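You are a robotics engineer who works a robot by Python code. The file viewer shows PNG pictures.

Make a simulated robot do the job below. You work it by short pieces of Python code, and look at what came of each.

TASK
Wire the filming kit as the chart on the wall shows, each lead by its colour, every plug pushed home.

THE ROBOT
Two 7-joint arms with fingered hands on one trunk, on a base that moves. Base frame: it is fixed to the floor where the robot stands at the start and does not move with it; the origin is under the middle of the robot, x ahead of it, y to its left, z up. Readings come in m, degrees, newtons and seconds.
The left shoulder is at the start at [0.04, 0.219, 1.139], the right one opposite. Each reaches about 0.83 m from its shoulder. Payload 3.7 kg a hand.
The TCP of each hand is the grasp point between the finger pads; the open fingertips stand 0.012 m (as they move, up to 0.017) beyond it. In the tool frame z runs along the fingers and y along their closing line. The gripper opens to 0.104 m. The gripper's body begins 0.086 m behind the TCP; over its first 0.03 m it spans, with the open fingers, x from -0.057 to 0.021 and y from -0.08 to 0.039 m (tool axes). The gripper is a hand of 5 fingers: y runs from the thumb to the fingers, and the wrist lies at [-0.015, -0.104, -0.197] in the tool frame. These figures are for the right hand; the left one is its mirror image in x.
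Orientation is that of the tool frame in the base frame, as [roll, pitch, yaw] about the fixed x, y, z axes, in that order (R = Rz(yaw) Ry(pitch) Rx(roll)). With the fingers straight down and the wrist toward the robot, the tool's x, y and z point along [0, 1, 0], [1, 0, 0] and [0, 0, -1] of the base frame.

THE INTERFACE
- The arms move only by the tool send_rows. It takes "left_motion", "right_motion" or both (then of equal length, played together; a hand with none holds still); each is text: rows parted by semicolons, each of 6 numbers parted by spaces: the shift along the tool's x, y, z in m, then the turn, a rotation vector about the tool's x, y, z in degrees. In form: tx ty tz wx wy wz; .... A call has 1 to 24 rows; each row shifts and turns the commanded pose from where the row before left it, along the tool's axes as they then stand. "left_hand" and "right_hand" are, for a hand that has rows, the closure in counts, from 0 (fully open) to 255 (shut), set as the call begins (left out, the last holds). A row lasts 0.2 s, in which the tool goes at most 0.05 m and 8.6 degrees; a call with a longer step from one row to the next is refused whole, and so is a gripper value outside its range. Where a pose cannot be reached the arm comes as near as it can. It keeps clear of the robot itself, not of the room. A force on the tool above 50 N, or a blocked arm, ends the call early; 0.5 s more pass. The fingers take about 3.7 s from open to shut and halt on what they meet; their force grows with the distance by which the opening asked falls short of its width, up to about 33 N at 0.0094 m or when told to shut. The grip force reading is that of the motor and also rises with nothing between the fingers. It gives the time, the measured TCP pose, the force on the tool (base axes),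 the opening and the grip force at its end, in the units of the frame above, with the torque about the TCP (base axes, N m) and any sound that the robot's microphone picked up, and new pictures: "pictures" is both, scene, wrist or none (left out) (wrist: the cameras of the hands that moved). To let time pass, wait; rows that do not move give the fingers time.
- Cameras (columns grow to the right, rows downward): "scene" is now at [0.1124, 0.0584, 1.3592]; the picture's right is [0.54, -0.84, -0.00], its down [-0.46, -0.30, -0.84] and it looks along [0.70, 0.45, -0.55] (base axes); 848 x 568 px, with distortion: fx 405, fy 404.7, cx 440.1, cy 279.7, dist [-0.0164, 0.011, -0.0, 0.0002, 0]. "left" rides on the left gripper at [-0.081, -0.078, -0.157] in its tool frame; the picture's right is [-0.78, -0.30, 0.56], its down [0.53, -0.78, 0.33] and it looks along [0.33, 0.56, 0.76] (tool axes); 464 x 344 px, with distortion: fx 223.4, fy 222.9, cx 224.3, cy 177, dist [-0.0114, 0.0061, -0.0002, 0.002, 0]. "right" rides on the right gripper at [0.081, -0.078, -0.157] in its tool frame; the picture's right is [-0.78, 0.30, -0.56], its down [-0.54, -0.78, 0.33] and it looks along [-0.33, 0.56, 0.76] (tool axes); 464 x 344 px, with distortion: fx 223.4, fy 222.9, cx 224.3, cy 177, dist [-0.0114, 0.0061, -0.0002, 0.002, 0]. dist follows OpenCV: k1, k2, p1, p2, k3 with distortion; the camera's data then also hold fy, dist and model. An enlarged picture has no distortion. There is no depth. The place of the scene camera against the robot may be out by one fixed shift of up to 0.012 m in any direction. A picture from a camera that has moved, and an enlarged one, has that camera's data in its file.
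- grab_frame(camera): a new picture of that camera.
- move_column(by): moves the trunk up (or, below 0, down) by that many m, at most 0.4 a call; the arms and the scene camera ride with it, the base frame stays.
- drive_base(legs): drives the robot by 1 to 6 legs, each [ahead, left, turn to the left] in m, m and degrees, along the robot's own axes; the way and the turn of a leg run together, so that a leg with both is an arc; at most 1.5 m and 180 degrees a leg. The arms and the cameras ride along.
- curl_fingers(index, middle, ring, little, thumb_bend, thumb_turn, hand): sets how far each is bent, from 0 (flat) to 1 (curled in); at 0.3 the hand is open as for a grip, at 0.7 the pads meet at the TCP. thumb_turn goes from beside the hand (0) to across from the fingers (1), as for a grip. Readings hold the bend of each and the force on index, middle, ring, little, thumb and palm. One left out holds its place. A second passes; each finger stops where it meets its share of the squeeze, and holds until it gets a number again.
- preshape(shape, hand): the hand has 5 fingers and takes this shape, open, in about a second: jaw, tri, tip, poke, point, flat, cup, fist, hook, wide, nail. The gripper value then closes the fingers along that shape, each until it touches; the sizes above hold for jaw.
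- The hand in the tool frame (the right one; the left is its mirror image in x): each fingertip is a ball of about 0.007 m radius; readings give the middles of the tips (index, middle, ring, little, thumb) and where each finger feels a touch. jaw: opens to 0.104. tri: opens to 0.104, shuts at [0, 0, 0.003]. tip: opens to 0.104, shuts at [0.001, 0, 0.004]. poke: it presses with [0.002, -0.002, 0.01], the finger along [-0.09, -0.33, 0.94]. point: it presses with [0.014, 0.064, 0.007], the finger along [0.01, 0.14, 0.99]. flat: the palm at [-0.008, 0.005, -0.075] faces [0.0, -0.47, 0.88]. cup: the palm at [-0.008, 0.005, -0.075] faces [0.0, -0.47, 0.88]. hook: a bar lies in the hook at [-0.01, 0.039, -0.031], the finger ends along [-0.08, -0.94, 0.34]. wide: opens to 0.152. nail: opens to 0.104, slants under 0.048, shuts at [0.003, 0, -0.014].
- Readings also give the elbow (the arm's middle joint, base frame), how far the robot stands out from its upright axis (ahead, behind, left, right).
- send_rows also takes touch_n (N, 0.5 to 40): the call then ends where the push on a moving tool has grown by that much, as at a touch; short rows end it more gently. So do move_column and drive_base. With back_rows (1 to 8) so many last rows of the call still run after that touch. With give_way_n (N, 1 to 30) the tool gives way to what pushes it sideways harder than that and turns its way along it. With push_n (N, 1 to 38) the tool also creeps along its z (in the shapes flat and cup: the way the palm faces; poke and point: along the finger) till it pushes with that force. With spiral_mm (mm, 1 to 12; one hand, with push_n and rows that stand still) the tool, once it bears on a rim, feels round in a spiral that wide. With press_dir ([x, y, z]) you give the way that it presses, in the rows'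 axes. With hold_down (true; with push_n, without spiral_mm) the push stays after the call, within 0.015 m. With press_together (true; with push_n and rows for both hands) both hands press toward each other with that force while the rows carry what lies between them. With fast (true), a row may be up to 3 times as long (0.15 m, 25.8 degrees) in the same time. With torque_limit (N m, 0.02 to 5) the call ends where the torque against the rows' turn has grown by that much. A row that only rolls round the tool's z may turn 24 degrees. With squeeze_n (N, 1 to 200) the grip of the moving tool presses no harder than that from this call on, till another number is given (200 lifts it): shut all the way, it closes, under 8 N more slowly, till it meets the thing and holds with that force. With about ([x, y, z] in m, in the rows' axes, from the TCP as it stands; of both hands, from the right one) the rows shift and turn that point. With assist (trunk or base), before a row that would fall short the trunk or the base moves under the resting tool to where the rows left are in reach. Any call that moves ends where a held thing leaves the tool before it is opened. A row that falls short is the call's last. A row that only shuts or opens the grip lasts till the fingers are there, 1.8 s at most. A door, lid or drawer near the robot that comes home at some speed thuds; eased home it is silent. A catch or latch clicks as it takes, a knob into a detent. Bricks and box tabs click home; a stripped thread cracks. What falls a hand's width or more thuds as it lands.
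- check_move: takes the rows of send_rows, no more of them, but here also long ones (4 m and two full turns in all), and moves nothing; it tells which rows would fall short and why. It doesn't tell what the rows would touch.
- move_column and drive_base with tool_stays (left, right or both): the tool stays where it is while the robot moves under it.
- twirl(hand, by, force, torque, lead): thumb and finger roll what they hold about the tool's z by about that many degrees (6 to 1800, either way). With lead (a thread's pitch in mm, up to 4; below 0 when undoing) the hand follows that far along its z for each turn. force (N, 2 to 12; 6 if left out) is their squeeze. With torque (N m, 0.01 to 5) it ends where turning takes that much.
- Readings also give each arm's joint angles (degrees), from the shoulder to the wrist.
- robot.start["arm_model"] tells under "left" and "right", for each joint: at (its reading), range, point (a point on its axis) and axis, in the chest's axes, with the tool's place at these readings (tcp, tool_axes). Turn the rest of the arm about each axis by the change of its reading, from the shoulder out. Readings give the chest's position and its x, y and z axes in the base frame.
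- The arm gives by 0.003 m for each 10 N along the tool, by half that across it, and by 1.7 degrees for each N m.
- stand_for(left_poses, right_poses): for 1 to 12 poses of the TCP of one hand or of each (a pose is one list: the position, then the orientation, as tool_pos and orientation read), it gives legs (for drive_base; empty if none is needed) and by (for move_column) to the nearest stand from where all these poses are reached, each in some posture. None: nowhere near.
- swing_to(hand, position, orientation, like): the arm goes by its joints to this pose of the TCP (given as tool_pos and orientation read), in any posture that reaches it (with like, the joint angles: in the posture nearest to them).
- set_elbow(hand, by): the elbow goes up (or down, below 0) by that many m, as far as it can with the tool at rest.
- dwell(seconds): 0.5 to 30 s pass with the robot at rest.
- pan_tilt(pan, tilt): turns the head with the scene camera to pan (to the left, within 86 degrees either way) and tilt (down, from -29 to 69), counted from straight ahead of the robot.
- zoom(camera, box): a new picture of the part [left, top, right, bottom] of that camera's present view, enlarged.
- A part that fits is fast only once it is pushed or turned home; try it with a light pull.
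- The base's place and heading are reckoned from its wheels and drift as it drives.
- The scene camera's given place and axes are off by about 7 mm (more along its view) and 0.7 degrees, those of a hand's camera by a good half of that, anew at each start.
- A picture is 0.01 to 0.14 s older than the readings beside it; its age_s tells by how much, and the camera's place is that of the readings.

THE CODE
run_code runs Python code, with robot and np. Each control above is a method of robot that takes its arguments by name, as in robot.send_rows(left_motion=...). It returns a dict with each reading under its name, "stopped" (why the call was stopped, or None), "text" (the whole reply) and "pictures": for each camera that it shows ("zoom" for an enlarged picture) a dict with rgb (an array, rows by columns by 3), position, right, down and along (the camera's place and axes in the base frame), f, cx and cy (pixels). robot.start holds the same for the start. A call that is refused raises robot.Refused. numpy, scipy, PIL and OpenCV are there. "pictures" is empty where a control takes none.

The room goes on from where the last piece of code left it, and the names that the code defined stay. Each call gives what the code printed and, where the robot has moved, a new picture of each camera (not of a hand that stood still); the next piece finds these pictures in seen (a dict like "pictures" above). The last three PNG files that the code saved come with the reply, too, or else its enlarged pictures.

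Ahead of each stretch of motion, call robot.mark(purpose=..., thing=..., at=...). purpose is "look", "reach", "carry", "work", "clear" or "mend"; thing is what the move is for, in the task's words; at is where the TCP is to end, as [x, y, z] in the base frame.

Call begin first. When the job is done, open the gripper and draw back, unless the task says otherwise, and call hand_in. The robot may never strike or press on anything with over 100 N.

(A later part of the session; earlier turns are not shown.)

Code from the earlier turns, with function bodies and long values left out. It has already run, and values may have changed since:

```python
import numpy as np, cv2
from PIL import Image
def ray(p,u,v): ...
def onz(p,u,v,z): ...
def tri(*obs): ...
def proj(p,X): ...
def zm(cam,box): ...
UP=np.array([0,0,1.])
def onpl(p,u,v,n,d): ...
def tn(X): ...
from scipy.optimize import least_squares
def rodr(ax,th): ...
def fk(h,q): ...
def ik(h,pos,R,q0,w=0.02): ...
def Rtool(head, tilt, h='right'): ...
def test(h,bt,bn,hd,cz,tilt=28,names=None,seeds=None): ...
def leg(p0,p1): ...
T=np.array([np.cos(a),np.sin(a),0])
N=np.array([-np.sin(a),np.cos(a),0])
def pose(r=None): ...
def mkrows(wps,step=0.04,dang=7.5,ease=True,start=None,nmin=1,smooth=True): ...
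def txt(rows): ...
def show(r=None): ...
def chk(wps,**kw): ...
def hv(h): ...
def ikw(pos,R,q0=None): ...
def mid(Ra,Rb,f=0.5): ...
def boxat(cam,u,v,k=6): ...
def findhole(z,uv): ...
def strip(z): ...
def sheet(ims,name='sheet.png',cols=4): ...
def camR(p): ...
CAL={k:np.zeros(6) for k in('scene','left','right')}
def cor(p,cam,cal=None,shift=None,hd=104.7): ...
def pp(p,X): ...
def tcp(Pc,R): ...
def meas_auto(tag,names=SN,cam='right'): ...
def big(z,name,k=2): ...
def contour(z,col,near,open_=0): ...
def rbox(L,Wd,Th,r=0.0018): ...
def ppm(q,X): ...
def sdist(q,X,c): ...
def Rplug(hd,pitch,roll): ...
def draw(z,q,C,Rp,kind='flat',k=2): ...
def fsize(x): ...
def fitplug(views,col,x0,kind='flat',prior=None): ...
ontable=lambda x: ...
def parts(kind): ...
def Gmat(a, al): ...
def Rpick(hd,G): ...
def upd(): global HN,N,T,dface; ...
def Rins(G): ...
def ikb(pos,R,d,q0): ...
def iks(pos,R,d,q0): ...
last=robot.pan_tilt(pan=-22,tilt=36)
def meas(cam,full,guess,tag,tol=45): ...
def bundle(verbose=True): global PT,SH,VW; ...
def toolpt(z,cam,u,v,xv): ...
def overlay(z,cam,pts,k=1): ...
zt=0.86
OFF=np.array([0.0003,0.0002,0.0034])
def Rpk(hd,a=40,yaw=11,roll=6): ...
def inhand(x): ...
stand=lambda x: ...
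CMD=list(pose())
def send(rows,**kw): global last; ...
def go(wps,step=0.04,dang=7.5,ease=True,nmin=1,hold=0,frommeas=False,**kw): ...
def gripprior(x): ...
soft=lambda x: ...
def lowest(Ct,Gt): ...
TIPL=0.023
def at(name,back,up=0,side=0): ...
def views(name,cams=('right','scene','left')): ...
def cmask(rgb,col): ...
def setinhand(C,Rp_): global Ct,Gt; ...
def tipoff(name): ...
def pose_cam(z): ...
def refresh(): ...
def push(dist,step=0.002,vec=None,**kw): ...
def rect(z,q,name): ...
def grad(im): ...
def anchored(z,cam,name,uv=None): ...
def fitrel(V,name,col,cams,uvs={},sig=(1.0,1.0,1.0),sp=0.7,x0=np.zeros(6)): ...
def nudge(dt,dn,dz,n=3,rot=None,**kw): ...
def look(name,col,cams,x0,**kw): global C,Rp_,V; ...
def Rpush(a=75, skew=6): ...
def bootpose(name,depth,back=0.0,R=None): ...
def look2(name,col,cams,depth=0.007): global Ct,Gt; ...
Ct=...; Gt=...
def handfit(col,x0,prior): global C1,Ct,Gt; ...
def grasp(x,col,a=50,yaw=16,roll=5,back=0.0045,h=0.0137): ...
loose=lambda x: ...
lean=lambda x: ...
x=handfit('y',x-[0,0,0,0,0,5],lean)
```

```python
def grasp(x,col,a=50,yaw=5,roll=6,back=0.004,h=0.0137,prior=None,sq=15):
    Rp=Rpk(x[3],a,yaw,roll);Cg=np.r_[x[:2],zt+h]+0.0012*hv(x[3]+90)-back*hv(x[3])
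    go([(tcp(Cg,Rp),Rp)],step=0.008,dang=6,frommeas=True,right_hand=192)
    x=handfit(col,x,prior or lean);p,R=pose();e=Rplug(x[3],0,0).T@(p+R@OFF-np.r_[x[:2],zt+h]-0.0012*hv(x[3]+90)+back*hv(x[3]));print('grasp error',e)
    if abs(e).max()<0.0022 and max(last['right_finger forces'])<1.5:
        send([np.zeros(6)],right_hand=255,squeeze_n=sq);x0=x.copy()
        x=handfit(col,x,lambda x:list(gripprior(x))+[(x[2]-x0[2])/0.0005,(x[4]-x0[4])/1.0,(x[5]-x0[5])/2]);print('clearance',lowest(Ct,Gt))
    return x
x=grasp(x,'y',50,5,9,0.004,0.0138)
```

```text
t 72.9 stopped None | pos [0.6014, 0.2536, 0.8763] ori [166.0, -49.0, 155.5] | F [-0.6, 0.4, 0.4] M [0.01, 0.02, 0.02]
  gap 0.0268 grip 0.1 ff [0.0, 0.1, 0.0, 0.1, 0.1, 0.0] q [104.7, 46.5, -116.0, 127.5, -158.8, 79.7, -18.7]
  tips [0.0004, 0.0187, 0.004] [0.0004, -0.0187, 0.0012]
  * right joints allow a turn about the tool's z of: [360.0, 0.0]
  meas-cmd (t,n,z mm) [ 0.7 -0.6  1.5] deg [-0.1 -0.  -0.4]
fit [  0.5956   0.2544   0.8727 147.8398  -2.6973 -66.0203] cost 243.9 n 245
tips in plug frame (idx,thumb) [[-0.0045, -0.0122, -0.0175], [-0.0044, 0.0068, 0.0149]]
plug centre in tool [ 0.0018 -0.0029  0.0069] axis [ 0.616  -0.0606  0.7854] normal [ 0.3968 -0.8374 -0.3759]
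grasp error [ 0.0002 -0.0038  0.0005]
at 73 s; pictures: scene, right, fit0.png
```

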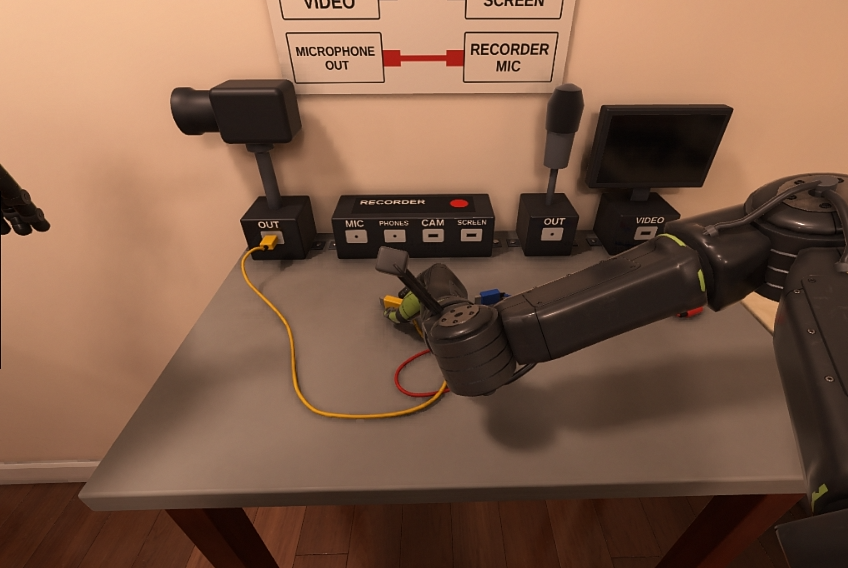

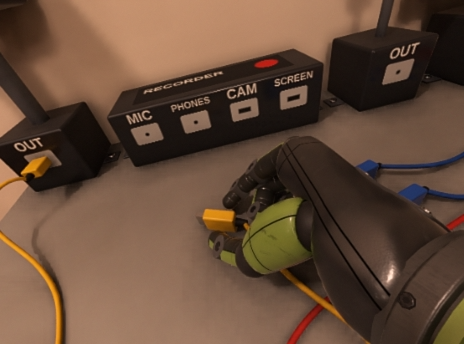

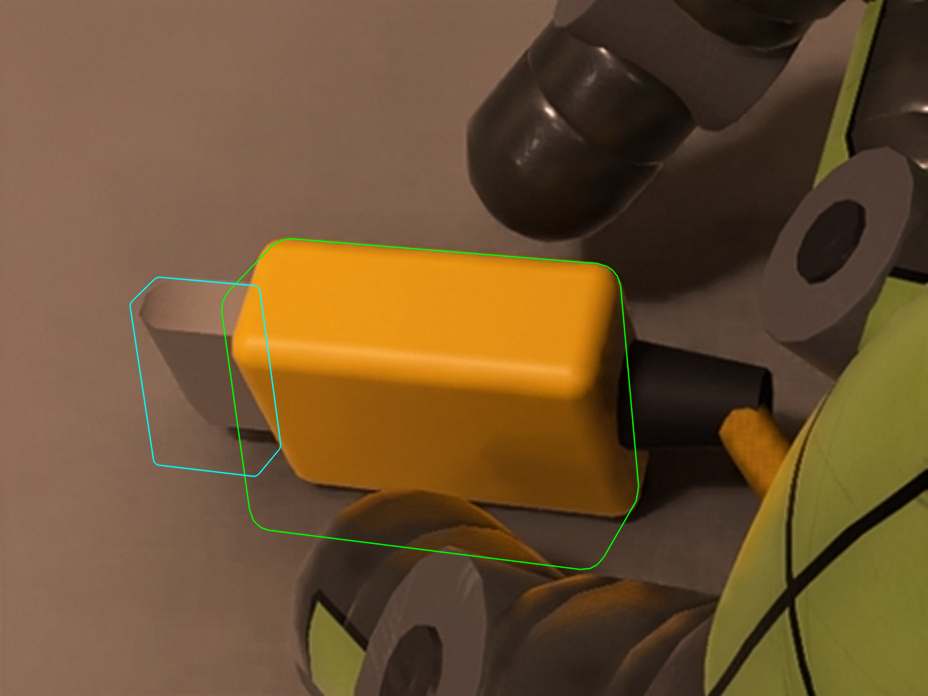

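```python
def fitplug(views,col,x0,kind='flat',prior=None):
    V=[(cor(z,cam),contour(z,col,ppm(cor(z,cam),np.array([x0[:3]]))[0])) for cam,z in views];B=parts(kind)[0]
    def f(x):
        X=B@Rplug(*x[3:]).T+x[:3];d=np.concatenate([sdist(q,X,c) for q,c in V])
        return np.r_[np.where(d>0,1.3,-1)*fs*np.sqrt(d**2/(fs**2+d**2)),np.array(prior(x) if prior else [])*max(1,fs/3)]
    x=np.array(x0,float)
    for fs in (12,5,2.5,1.5):
        r=least_squares(f,x,x_scale=[1e-3]*3+[2]*3);x=r.x
    print('fit',x,'cost',round(r.cost,1),'n',len(r.fun))
    for i,(cam,z) in enumerate(views): Image.fromarray(draw(z,cor(z,cam),x[:3],Rplug(*x[3:]),kind,2 if cam!='scene' else 1)).save(f'fit{i}.png')
    return x
x=handfit('y',[0.5975,0.2593,0.8697,149.65,-0.4,-95.6],lean)
def shut(x,col,sq=15):
    send([np.zeros(6)],right_hand=255,squeeze_n=sq);x0=x.copy()
    x=handfit(col,x,lambda x:list(gripprior(x))+[(x[2]-x0[2])/0.0005,(x[4]-x0[4])/1.0,(x[5]-x0[5])/2]);print('clearance',lowest(Ct,Gt));return x
if abs(Ct[1])<0.002: x=shut(x,'y')
```

```text
fit [  0.5968   0.2574   0.8699 150.1355  -0.     -87.0266] cost 206.8 n 251
tips in plug frame (idx,thumb) [[-0.0056, -0.0079, -0.0171], [-0.0042, -0.0018, 0.0198]]
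plug centre in tool [-0.0001 -0.0002  0.0096] axis [ 0.6551 -0.0927  0.7498] normal [ 0.0988 -0.9734 -0.2066]
t 74.4 stopped None | pos [0.6018, 0.2537, 0.8765] ori [166.0, -49.0, 155.4] | F [0.0, 0.6, 1.0] M [-0.01, 0.06, 0.03]
  gap 0.0084 grip 14.9 ff [11.0, 0.0, 0.1, 0.0, 9.9, 0.0] q [104.6, 46.6, -116.0, 127.6, -158.9, 79.7, -18.6]
  tips [0.0129, 0.0039, 0.0018] [-0.0048, -0.0072, 0.0005]
  * left_mean force: [0.01, 0.0, -0.05]
  * right_mean force: [0.13, 0.04, 0.02]
  * right_touch: [[0.0085, 0.0019, 0.0025], -, -, -, [0.0, -0.004, 0.0013]]
  * right joints allow a turn about the tool's z of: [360.0, 0.0]
  meas-cmd (t,n,z mm) [ 1.1 -0.4  1.7] deg [-0.1 -0.  -0.5]
fit [  0.5979   0.2545   0.8738 196.2873  -0.6321 -88.0479] cost 210.9 n 185
tips in plug frame (idx,thumb) [[0.0008, -0.0129, -0.0069], [0.0003, 0.0019, 0.0079]]
plug centre in tool [-0.0003 -0.0018  0.0046] axis [ 0.4847 -0.7756  0.4043] normal [-0.4051 -0.6087 -0.6822]
clearance [0.0424 0.0778 0.0796 0.0984 0.054  0.0744]
at 75 s; pictures: scene, right, fit0.png
```

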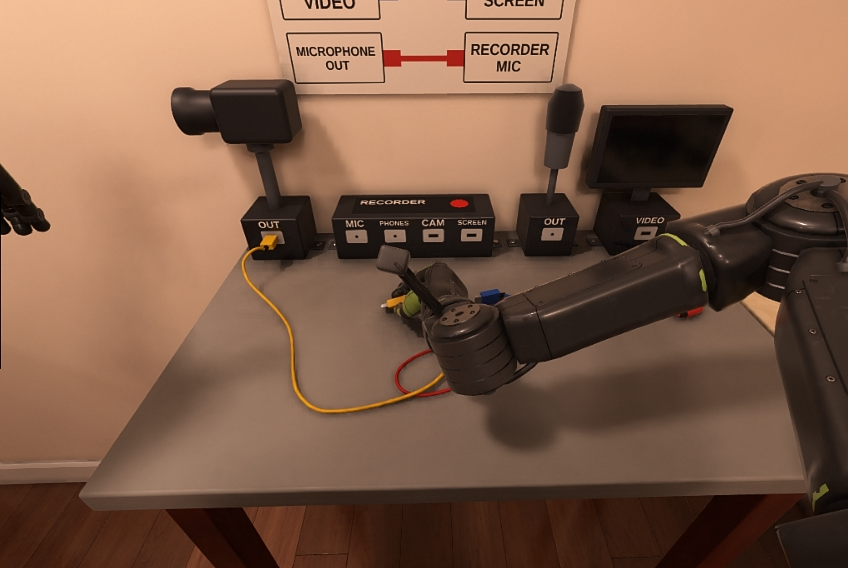

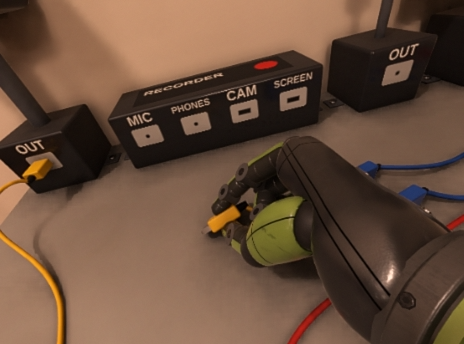

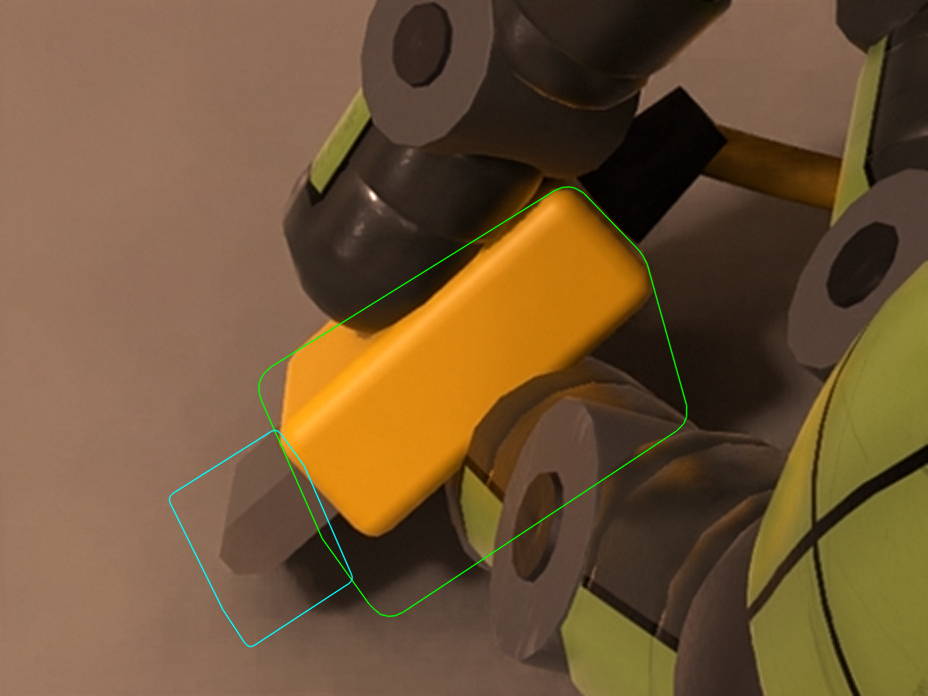

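```python
send([np.zeros(6)],right_hand=186)
x=handfit('y',[0.597,0.257,0.87,150,0,-90],lean)
```

```text
t 76.7 stopped None | pos [0.6013, 0.2535, 0.878] ori [166.0, -49.3, 155.3] | F [0.5, 0.5, -0.5] M [0.01, 0.01, 0.02]
  gap 0.0299 grip 0.0 ff [0.1, 0.1, 0.0, 0.0, 0.0, 0.0] q [104.8, 46.7, -115.8, 127.7, -158.8, 79.7, -18.6]
  tips [-0.0003, 0.0217, 0.0045] [-0.0001, -0.0237, 0.0035]
  * left_mean force: [-0.09, -0.22, 0.13]
  * right_mean force: [0.5, 0.23, 0.99]
  * right joints allow a turn about the tool's z of: [360.0, 0.0]
  meas-cmd (t,n,z mm) [ 0.6 -0.7  3.2] deg [ 0.   0.3 -0.6]
fit [   0.603     0.2591    0.8703  161.9291    0.2451 -103.9617] cost 64.4 n 193
tips in plug frame (idx,thumb) [[-0.0045, -0.0045, -0.018], [0.0083, -0.0086, 0.0254]]
plug centre in tool [-0.0052  0.0036  0.0078] axis [ 0.6509 -0.294   0.7   ] normal [-0.255  -0.9531 -0.1631]
at 77 s; pictures: scene, right, fit0.png
```

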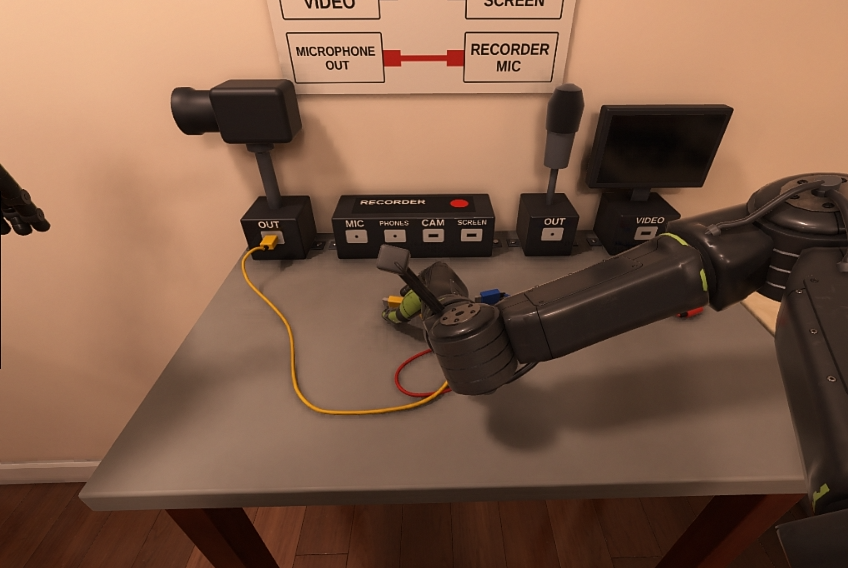

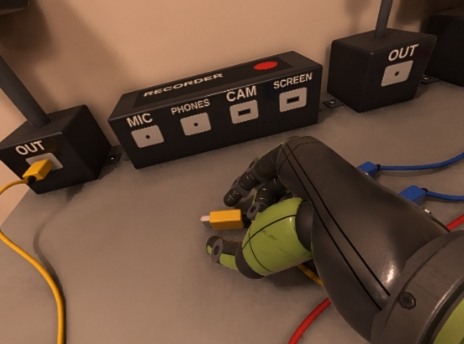

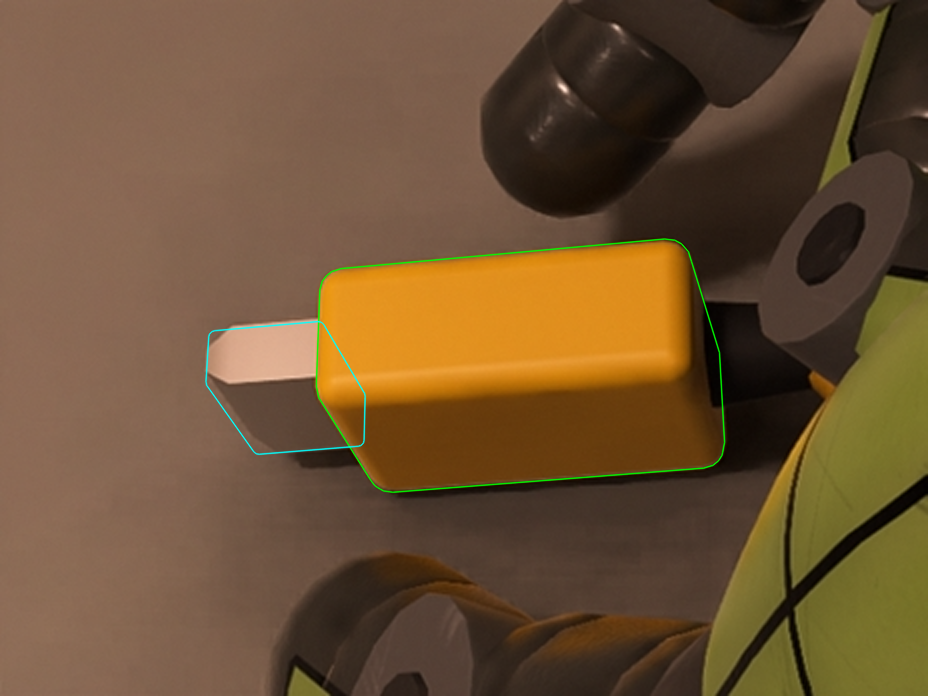

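```python
def approach(x,col,a=48,yaw=7,roll=1.5,back=0.003,h=0.0115,hand=192):
    Rp=Rpk(x[3],a,yaw,roll);Cg=np.r_[x[:2],zt+h]+0.0010*hv(x[3]+90)-back*hv(x[3])
    p,R=pose();pc,Rc=CMD
    go([(tcp(Cg,Rp),Rp)],step=0.008,dang=6,frommeas=True,right_hand=hand)
    x0=np.array(x);x0[5]=-90
    return handfit(col,x0,lean)
xx=x.copy();xx[:2]+=0.002*hv(x[3]-90)[:2]
x=approach(xx,'y')
```

```text
t 78.0 stopped None | pos [0.6087, 0.2578, 0.8712] ori [178.2, -47.9, 156.6] | F [0.9, 1.0, 1.8] M [-0.08, -0.02, 0.0]
  gap 0.0261 grip 0.1 ff [0.0, 0.0, 0.0, 0.1, 2.7, 0.1] q [107.5, 55.1, -116.1, 124.2, -150.4, 58.5, -30.5]
  tips [-0.0003, 0.0187, 0.0039] [0.0022, -0.0194, 0.0023]
  * right_touch: [-, -, -, -, [-0.0045, -0.0219, 0.0117]]
  * right joints allow a turn about the tool's z of: [360.0, -10.0]
  meas-cmd (t,n,z mm) [ 1.8 -0.5  1.4] deg [-0.2  0.3 -0.3]
fit [   0.6033    0.2592    0.8703  161.8605   -0.1641 -105.0381] cost 69.0 n 192
tips in plug frame (idx,thumb) [[-0.0049, 0.0061, -0.0186], [0.0, -0.0057, 0.0174]]
plug centre in tool [ 0.0026 -0.0012  0.0048] axis [ 0.6657 -0.1162  0.7371] normal [-0.2512 -0.965   0.0748]
at 78 s; pictures: scene, right, fit0.png
```

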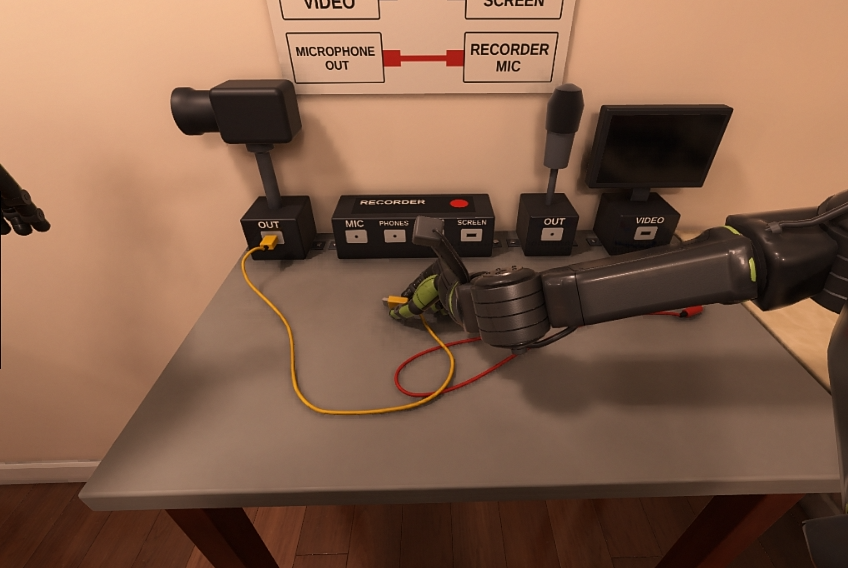

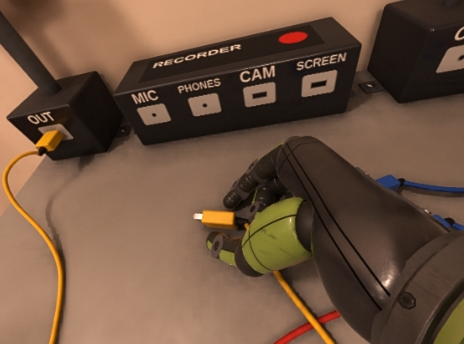

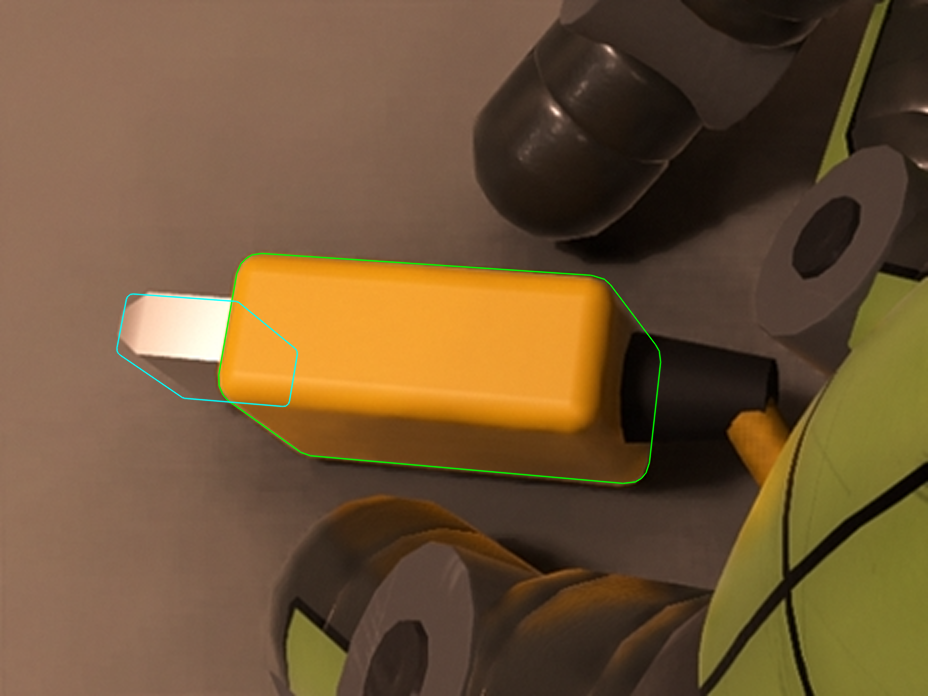

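```python
p,R=CMD;R2=rodr(hv(x[3]),np.radians(-3))@R
go([(p+UP*0.0022+0.002*hv(x[3]-90),R2)],step=0.008,dang=6)
robot.mark(purpose='reach',thing='yellow lead, second plug',at=[float(v) for v in CMD[0]])
def shut(x,col,sq=7):
    send([np.zeros(6)],right_hand=255,squeeze_n=sq);x0=np.array(x)
    x=handfit(col,x,lambda x:list(gripprior(x))+[(x[2]-x0[2])/0.001,(x[4]-x0[4])/1.0,(x[5]-x0[5])/3]);print('clearance',lowest(Ct,Gt));return x
xx=x.copy();xx[5]=-95
x=shut(xx,'y',7.5)
```

```text
t 78.7 stopped None | pos [0.6093, 0.2598, 0.8733] ori [174.1, -48.0, 159.6] | F [0.3, -1.2, 4.6] M [-0.08, 0.04, 0.02]
  gap 0.0285 grip 0.1 ff [0.0, 0.0, 0.1, 0.1, 3.4, 0.1] q [106.9, 54.8, -116.2, 124.7, -153.7, 59.9, -29.9]
  tips [-0.0003, 0.0187, 0.0039] [0.0008, -0.0224, 0.0029]
  * right_touch: [-, -, -, -, [-0.0048, -0.0245, 0.012]]
  * right joints allow a turn about the tool's z of: [360.0, -10.0]
  meas-cmd (t,n,z mm) [ 1.8 -0.4  1.3] deg [-0.5  0.3 -0.3]
t 80.4 stopped None | pos [0.6086, 0.2606, 0.8716] ori [174.0, -48.0, 159.7] | F [-1.3, -0.4, 0.8] M [0.0, 0.0, 0.04]
  gap 0.0068 grip 3.4 ff [3.9, 0.0, 0.0, 0.0, 4.6, 0.0] q [106.8, 54.8, -116.2, 124.7, -153.9, 60.1, -29.8]
  tips [0.0011, 0.0092, 0.0043] [0.0017, -0.0129, 0.0026]
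  * left_mean force: [-0.22, -0.02, 0.16]
  * right_mean force: [-0.05, -0.38, 1.95]
  * right_touch: [[0.0013, 0.0039, 0.0042], -, -, -, [0.0005, -0.0072, 0.0038]]
  * right joints allow a turn about the tool's z of: [360.0, -10.0]
  meas-cmd (t,n,z mm) [ 1.   0.3 -0.4] deg [-0.4  0.2 -0.3]
fit [  0.6046   0.2609   0.8722 160.0784  -0.1184 -94.6741] cost 139.5 n 218
tips in plug frame (idx,thumb) [[-0.0008, 0.0014, -0.0108], [0.0002, -0.0004, 0.0112]]
plug centre in tool [ 0.002  -0.0017  0.0034] axis [ 0.6692 -0.0861  0.7381] normal [-0.065  -0.9962 -0.0573]
clearance [0.0035 0.0059 0.0076 0.0146 0.0122 0.0067]
at 80 s; pictures: scene, right, fit0.png
```

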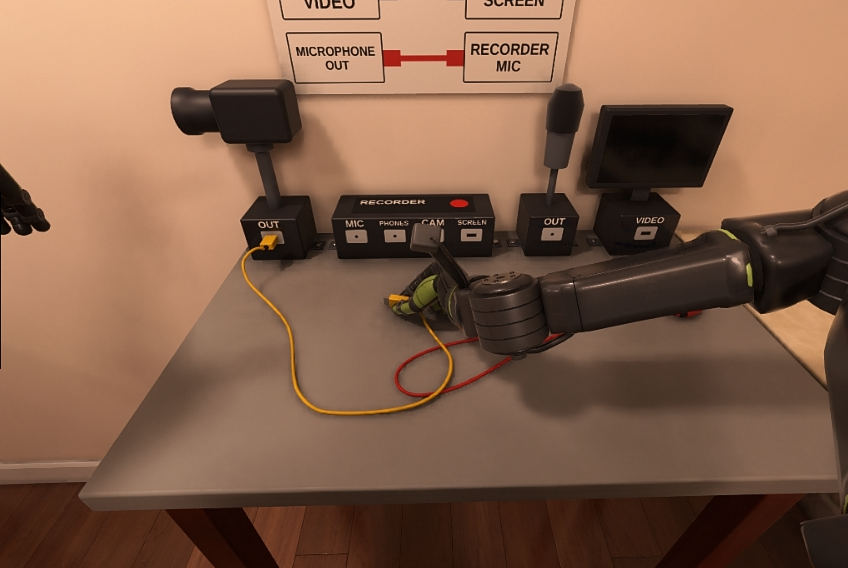

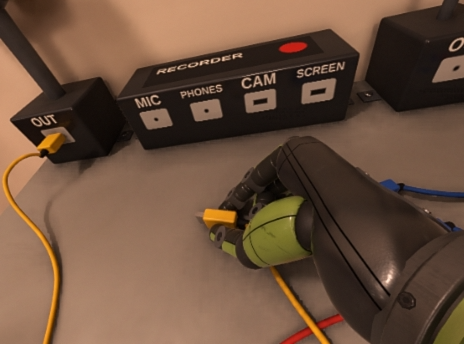

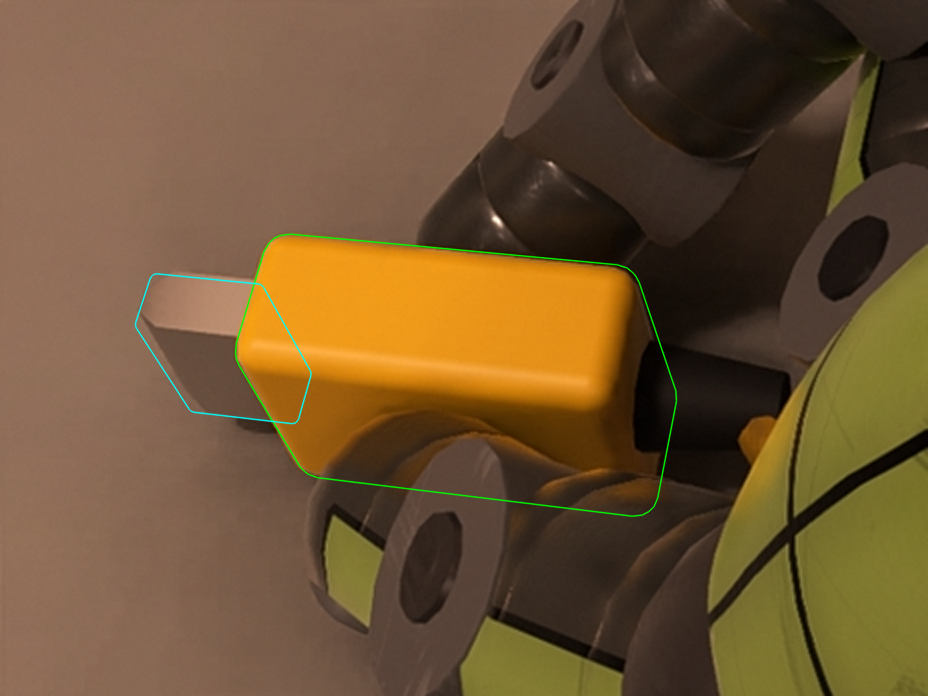

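```python
def at(name,back,up=0,side=0,pitch=0,yaw=0,roll=0):
    Rp_=Rplug(HN+yaw,pitch,roll);R=Rp_@Gt.T;C=PT[name]-back*N+up*UP+side*T-TIPL*Rp_[:,0]
    return C-R@Ct,R
pI,RI=at('cam',0.009,0.005,pitch=-4)
p,R=CMD
wp=[(p+UP*0.035,mid(R,RI,0.08)),(0.4*p+0.6*pI+UP*0.05,mid(R,RI,0.7)),(pI-0.012*N+UP*0.025,RI),(pI,RI)]
c=chk(wp,step=0.03)
if 'every row' in c['text']:
    robot.mark(purpose='carry',thing='yellow lead, second plug to RECORDER CAM',at=[float(v) for v in at('cam',-0.009)[0]])
    go(wp,step=0.03,right_hand=255,squeeze_n=10);refresh()
    V=views('cam')
```

```text
18 rows: every row is in reach
right fingertips at the last pose, as now bent (base frame): [[0.662, 0.347, 0.9], [0.687, 0.298, 0.919], [0.679, 0.283, 0.925], [0.673, 0.272, 0.928], [0.663, 0.35, 0.922]]
t 84.6 stopped None | pos [0.6672, 0.3448, 0.9091] ori [-96.1, 6.5, 35.3] | F [0.1, 0.3, -0.2] M [-0.02, 0.01, 0.0]
  gap 0.0067 grip 4.6 ff [4.5, 0.0, 0.1, 0.0, 4.2, 0.1] q [97.6, 61.4, -94.6, 103.7, -101.9, 46.1, 30.7]
  tips [0.0011, 0.0092, 0.0043] [0.0021, -0.0125, 0.0026]
  * right_touch: [[0.0015, 0.0045, 0.0037], -, -, -, [0.0019, -0.0072, 0.0031]]
  * right joints allow a turn about the tool's z of: [210.0, -70.0]
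  meas-cmd (t,n,z mm) [ 2.7 -1.  -0.8] deg [0.1 0.2 0.1]
at 85 s; pictures: scene, right, v_right.png, v_scene.png, v_left.png
```

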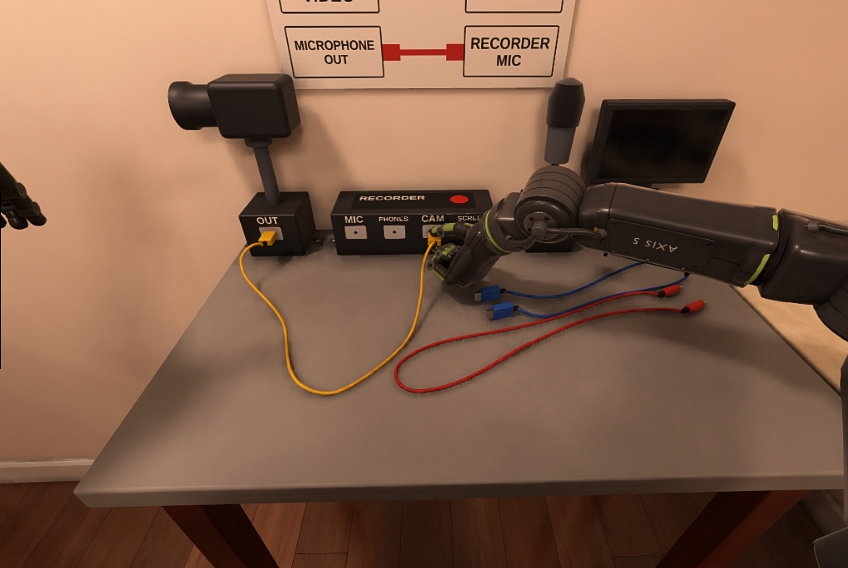

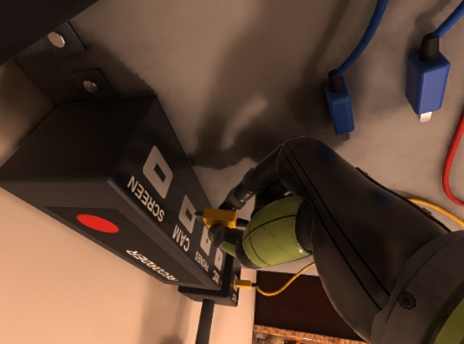

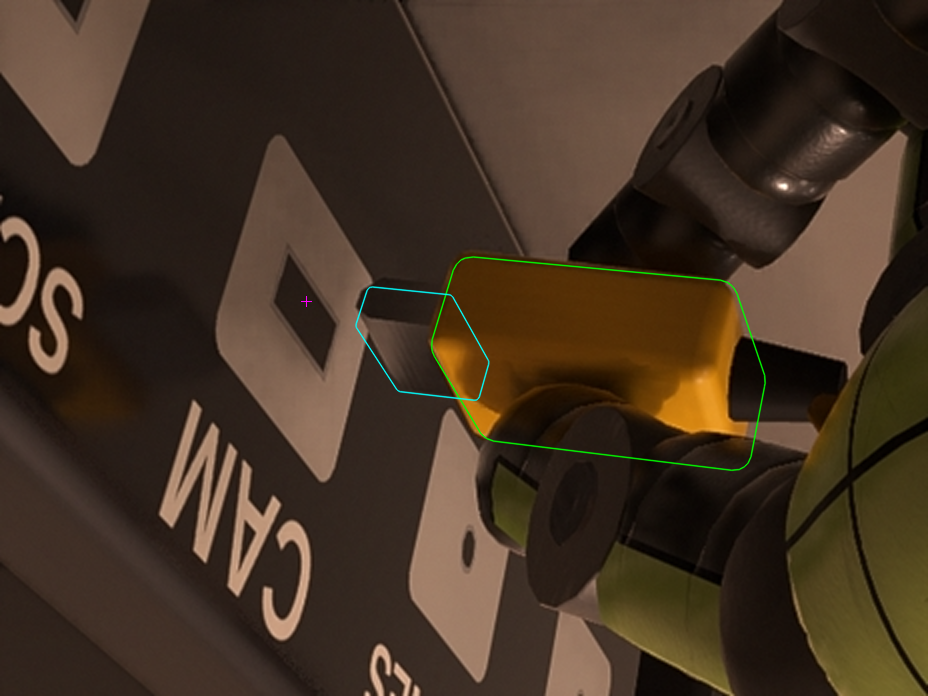

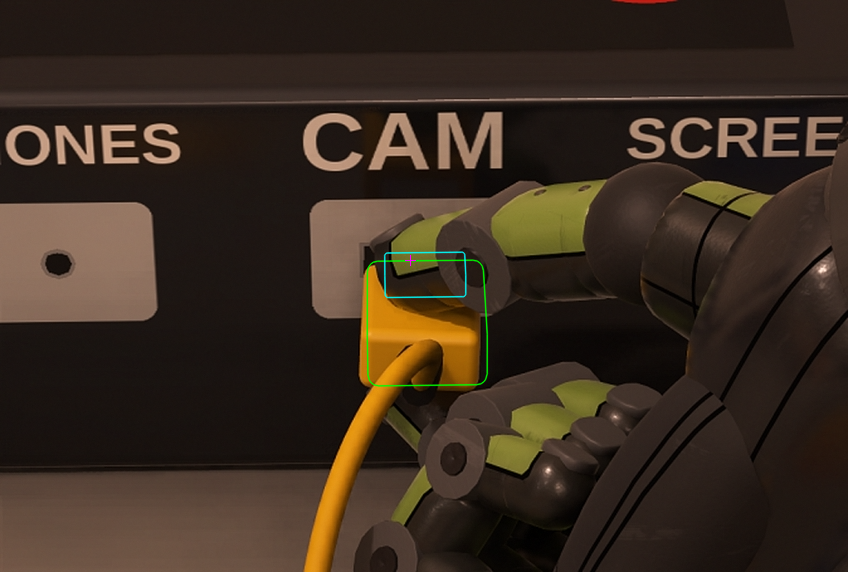

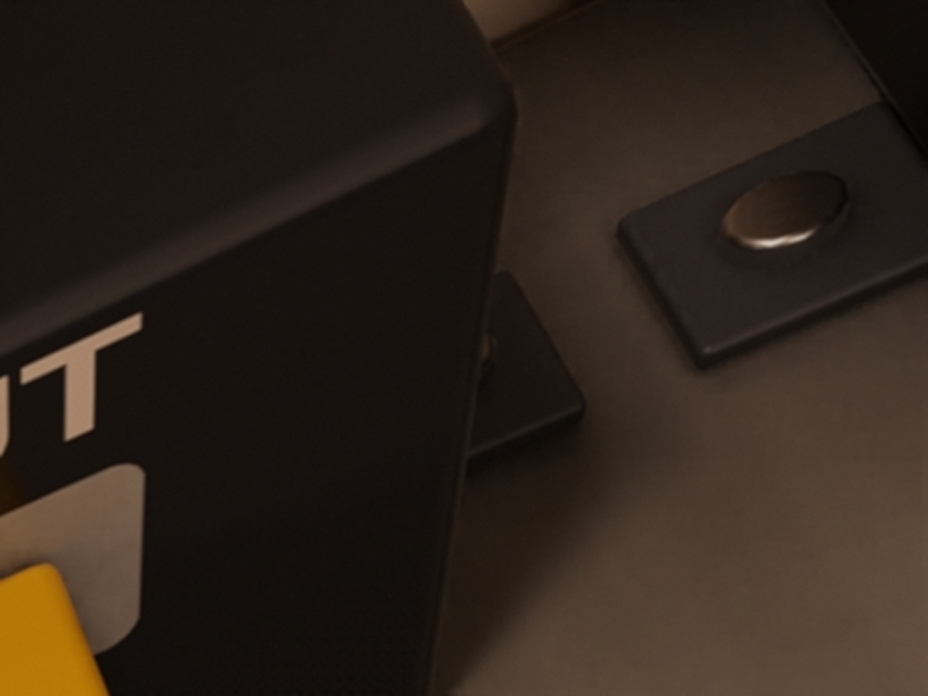

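```python
ims=meas_auto('r11',['phones','cam','screen']);bundle(False);print(PT['cam'],CAL['right'],HN)
C,Rp_=fitrel(V,'cam','y',['right','scene'],sig=(3,4,4),sp=2)
```

```text
right r11 phones:7 cam:7 screen:8
[0.668  0.382  0.9046] [-0.0019 -0.0017 -0.0012 -0.0003 -0.0039 -0.0001] 83.35854369469308
right plate offset mm -0.125 0.5
scene plate offset mm -0.5 0.125
shift from dead reckoning [-0.6  1.  -1.3 -0.1  0.7 -2.2] | tip-socket (t,n,z mm) [ 2.9 -9.6  3.7] centre [  2.  -32.5   5.4] | yaw,pitch,roll [-2.1 -4.1  0.9]
at 85 s; pictures: f_right.png, f_scene.png
```

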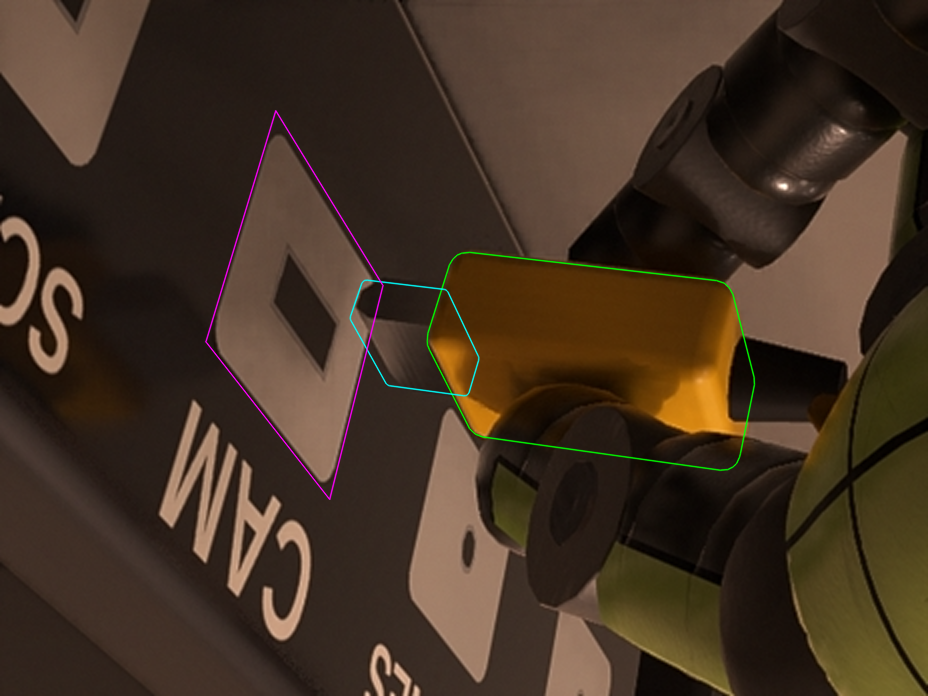

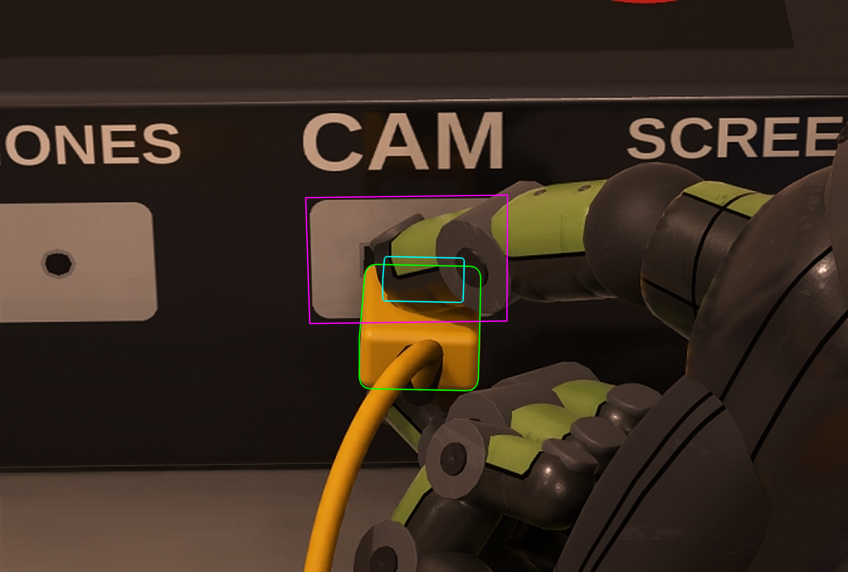

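```python
setinhand(C,Rp_);e=tipoff('cam');p,R=CMD;corr=-e[0]*T-e[2]*UP
robot.mark(purpose='work',thing='yellow plug into RECORDER CAM',at=[float(v) for v in p+corr+N*(0.009-e[1])])
go([(p+corr+N*0.005,R),(p+corr+N*(0.004-e[1]),R)],step=0.003,touch_n=4);refresh()
look('cam','y',['right','scene'],[0,0,0,0,0,0],sig=(3,3,3))
```

```text
t 86.5 stopped None | pos [0.6663, 0.3575, 0.906] ori [-96.2, 6.5, 34.8] | F [-0.6, -3.8, -0.4] M [0.03, 0.01, -0.01]
  gap 0.0062 grip 8.8 ff [6.9, 0.0, 0.1, 0.1, 6.6, 0.0] q [96.7, 59.7, -94.5, 100.5, -101.4, 45.4, 29.4]
  tips [0.0022, 0.009, 0.0038] [0.0011, -0.0117, 0.003]
  * right_touch: [[0.0016, 0.0052, 0.004], -, -, -, [0.0008, -0.0063, 0.0033]]
  * right joints allow a turn about the tool's z of: [210.0, -70.0]
  meas-cmd (t,n,z mm) [ 3.2 -2.  -0.2] deg [-0.   0.1 -0.3]
right plate offset mm -1.6250000000000002 -0.625
scene plate offset mm -0.625 0.0
shift from dead reckoning [ 0.5 -0.9  0.9  2.2 -2.4 -0.1] | tip-socket (t,n,z mm) [-0.   1.9  0.3] centre [ -1.2 -21.1   1. ] | yaw,pitch,roll [-2.9 -1.8 -1.3]
at 87 s; pictures: scene, right, f_right.png, f_scene.png
```

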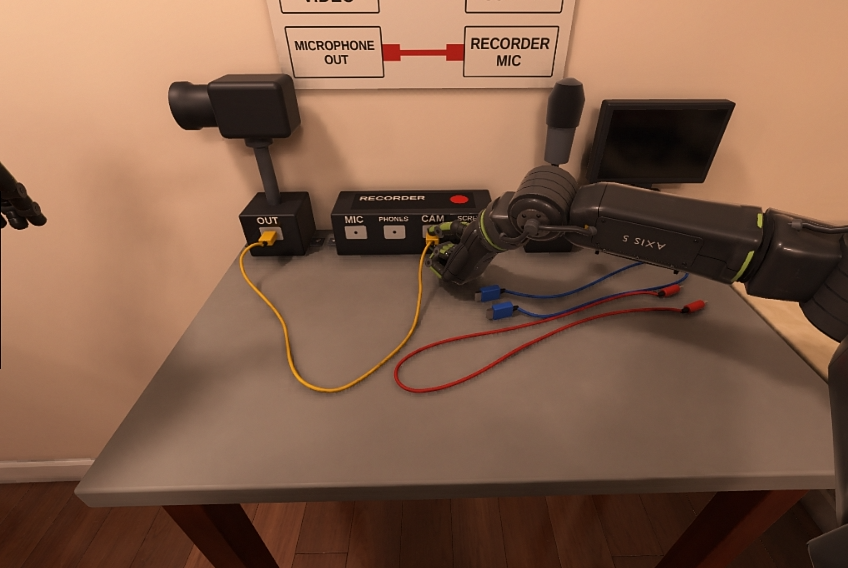

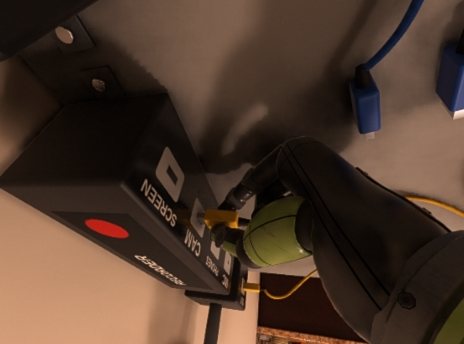

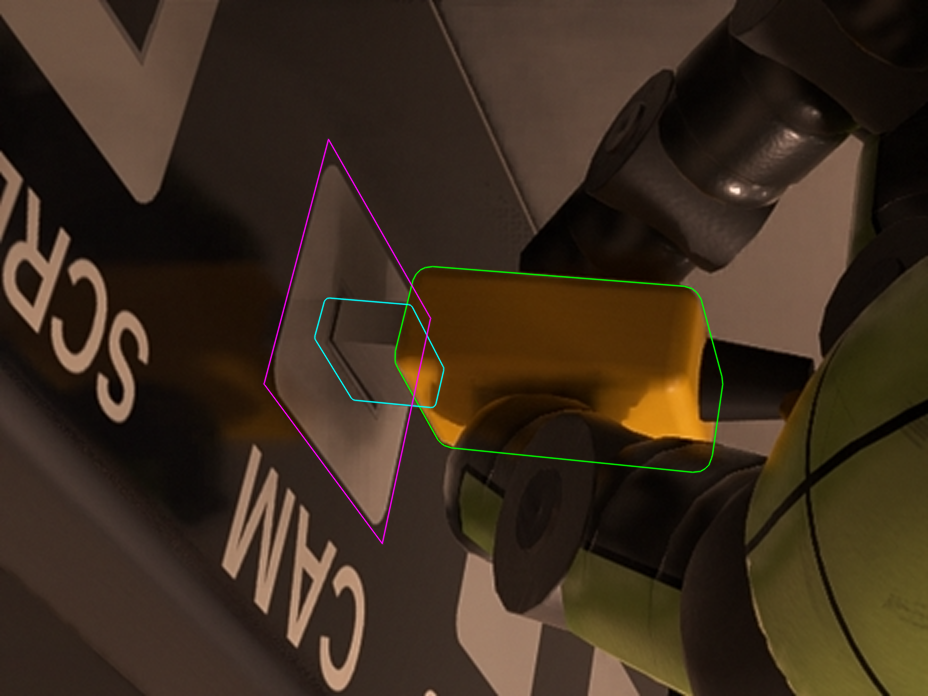

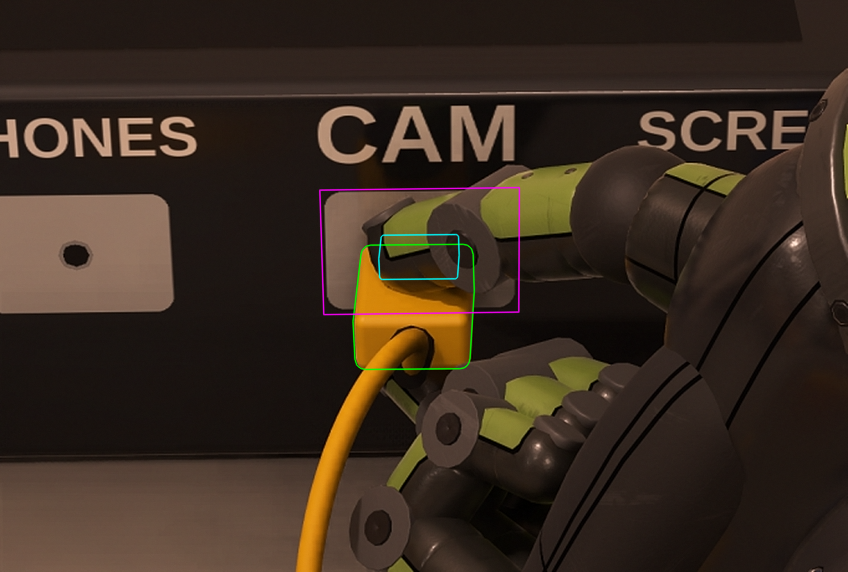

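```python
setinhand(C,Rp_)
nudge(2,11,1.5,6,rot=(-6,1,-3),right_hand=255,squeeze_n=22);refresh()
def tipsrel():
    p,R=pose();print('tips rel plug',((np.array(last['right_fingertips'])[[0,4]]@R.T+p-C)@Rp_).round(4).tolist())
look('cam','y',['right','scene'],[-0.5,-3,-2,6,0,4],sig=(4,4,4));tipsrel()
```

```text
t 88.2 stopped None | pos [0.6664, 0.3649, 0.9069] ori [-100.5, 11.0, 31.4] | F [-2.0, -9.4, 1.7] M [0.04, 0.01, 0.01]
  gap 0.0033 grip 22.2 ff [21.2, 0.1, 0.0, 0.0, 21.7, 0.0] q [98.7, 57.3, -95.0, 95.5, -93.9, 48.9, 28.7]
  tips [0.0016, 0.0095, 0.0037] [-0.0003, -0.0102, 0.0023]
  * right_touch: [[0.0005, 0.0054, 0.0042], -, -, -, [0.0, -0.0063, 0.0031]]
  * right joints allow a turn about the tool's z of: [210.0, -90.0]
  * heard: snap
  meas-cmd (t,n,z mm) [ 0.3 -5.7 -0.3] deg [-0.2 -0.1 -0.1]
  F(t,n,z) [-0.9 -9.6  1.7] M [0.04 0.01 0.01]
right plate offset mm -4.25 -1.25
scene plate offset mm -0.625 0.125
shift from dead reckoning [ 0.5 -0.9 -0.3  2.1  0.1  2.6] | tip-socket (t,n,z mm) [ 0.4  8.2 -0.2] centre [ -0.8 -14.6   2.2] | yaw,pitch,roll [-2.9 -5.9 -0.9]
tips rel plug [[-0.001, 0.0013, -0.0102], [-0.0001, 0.001, 0.0096]]
at 88 s; pictures: scene, right, f_right.png, f_scene.png
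```

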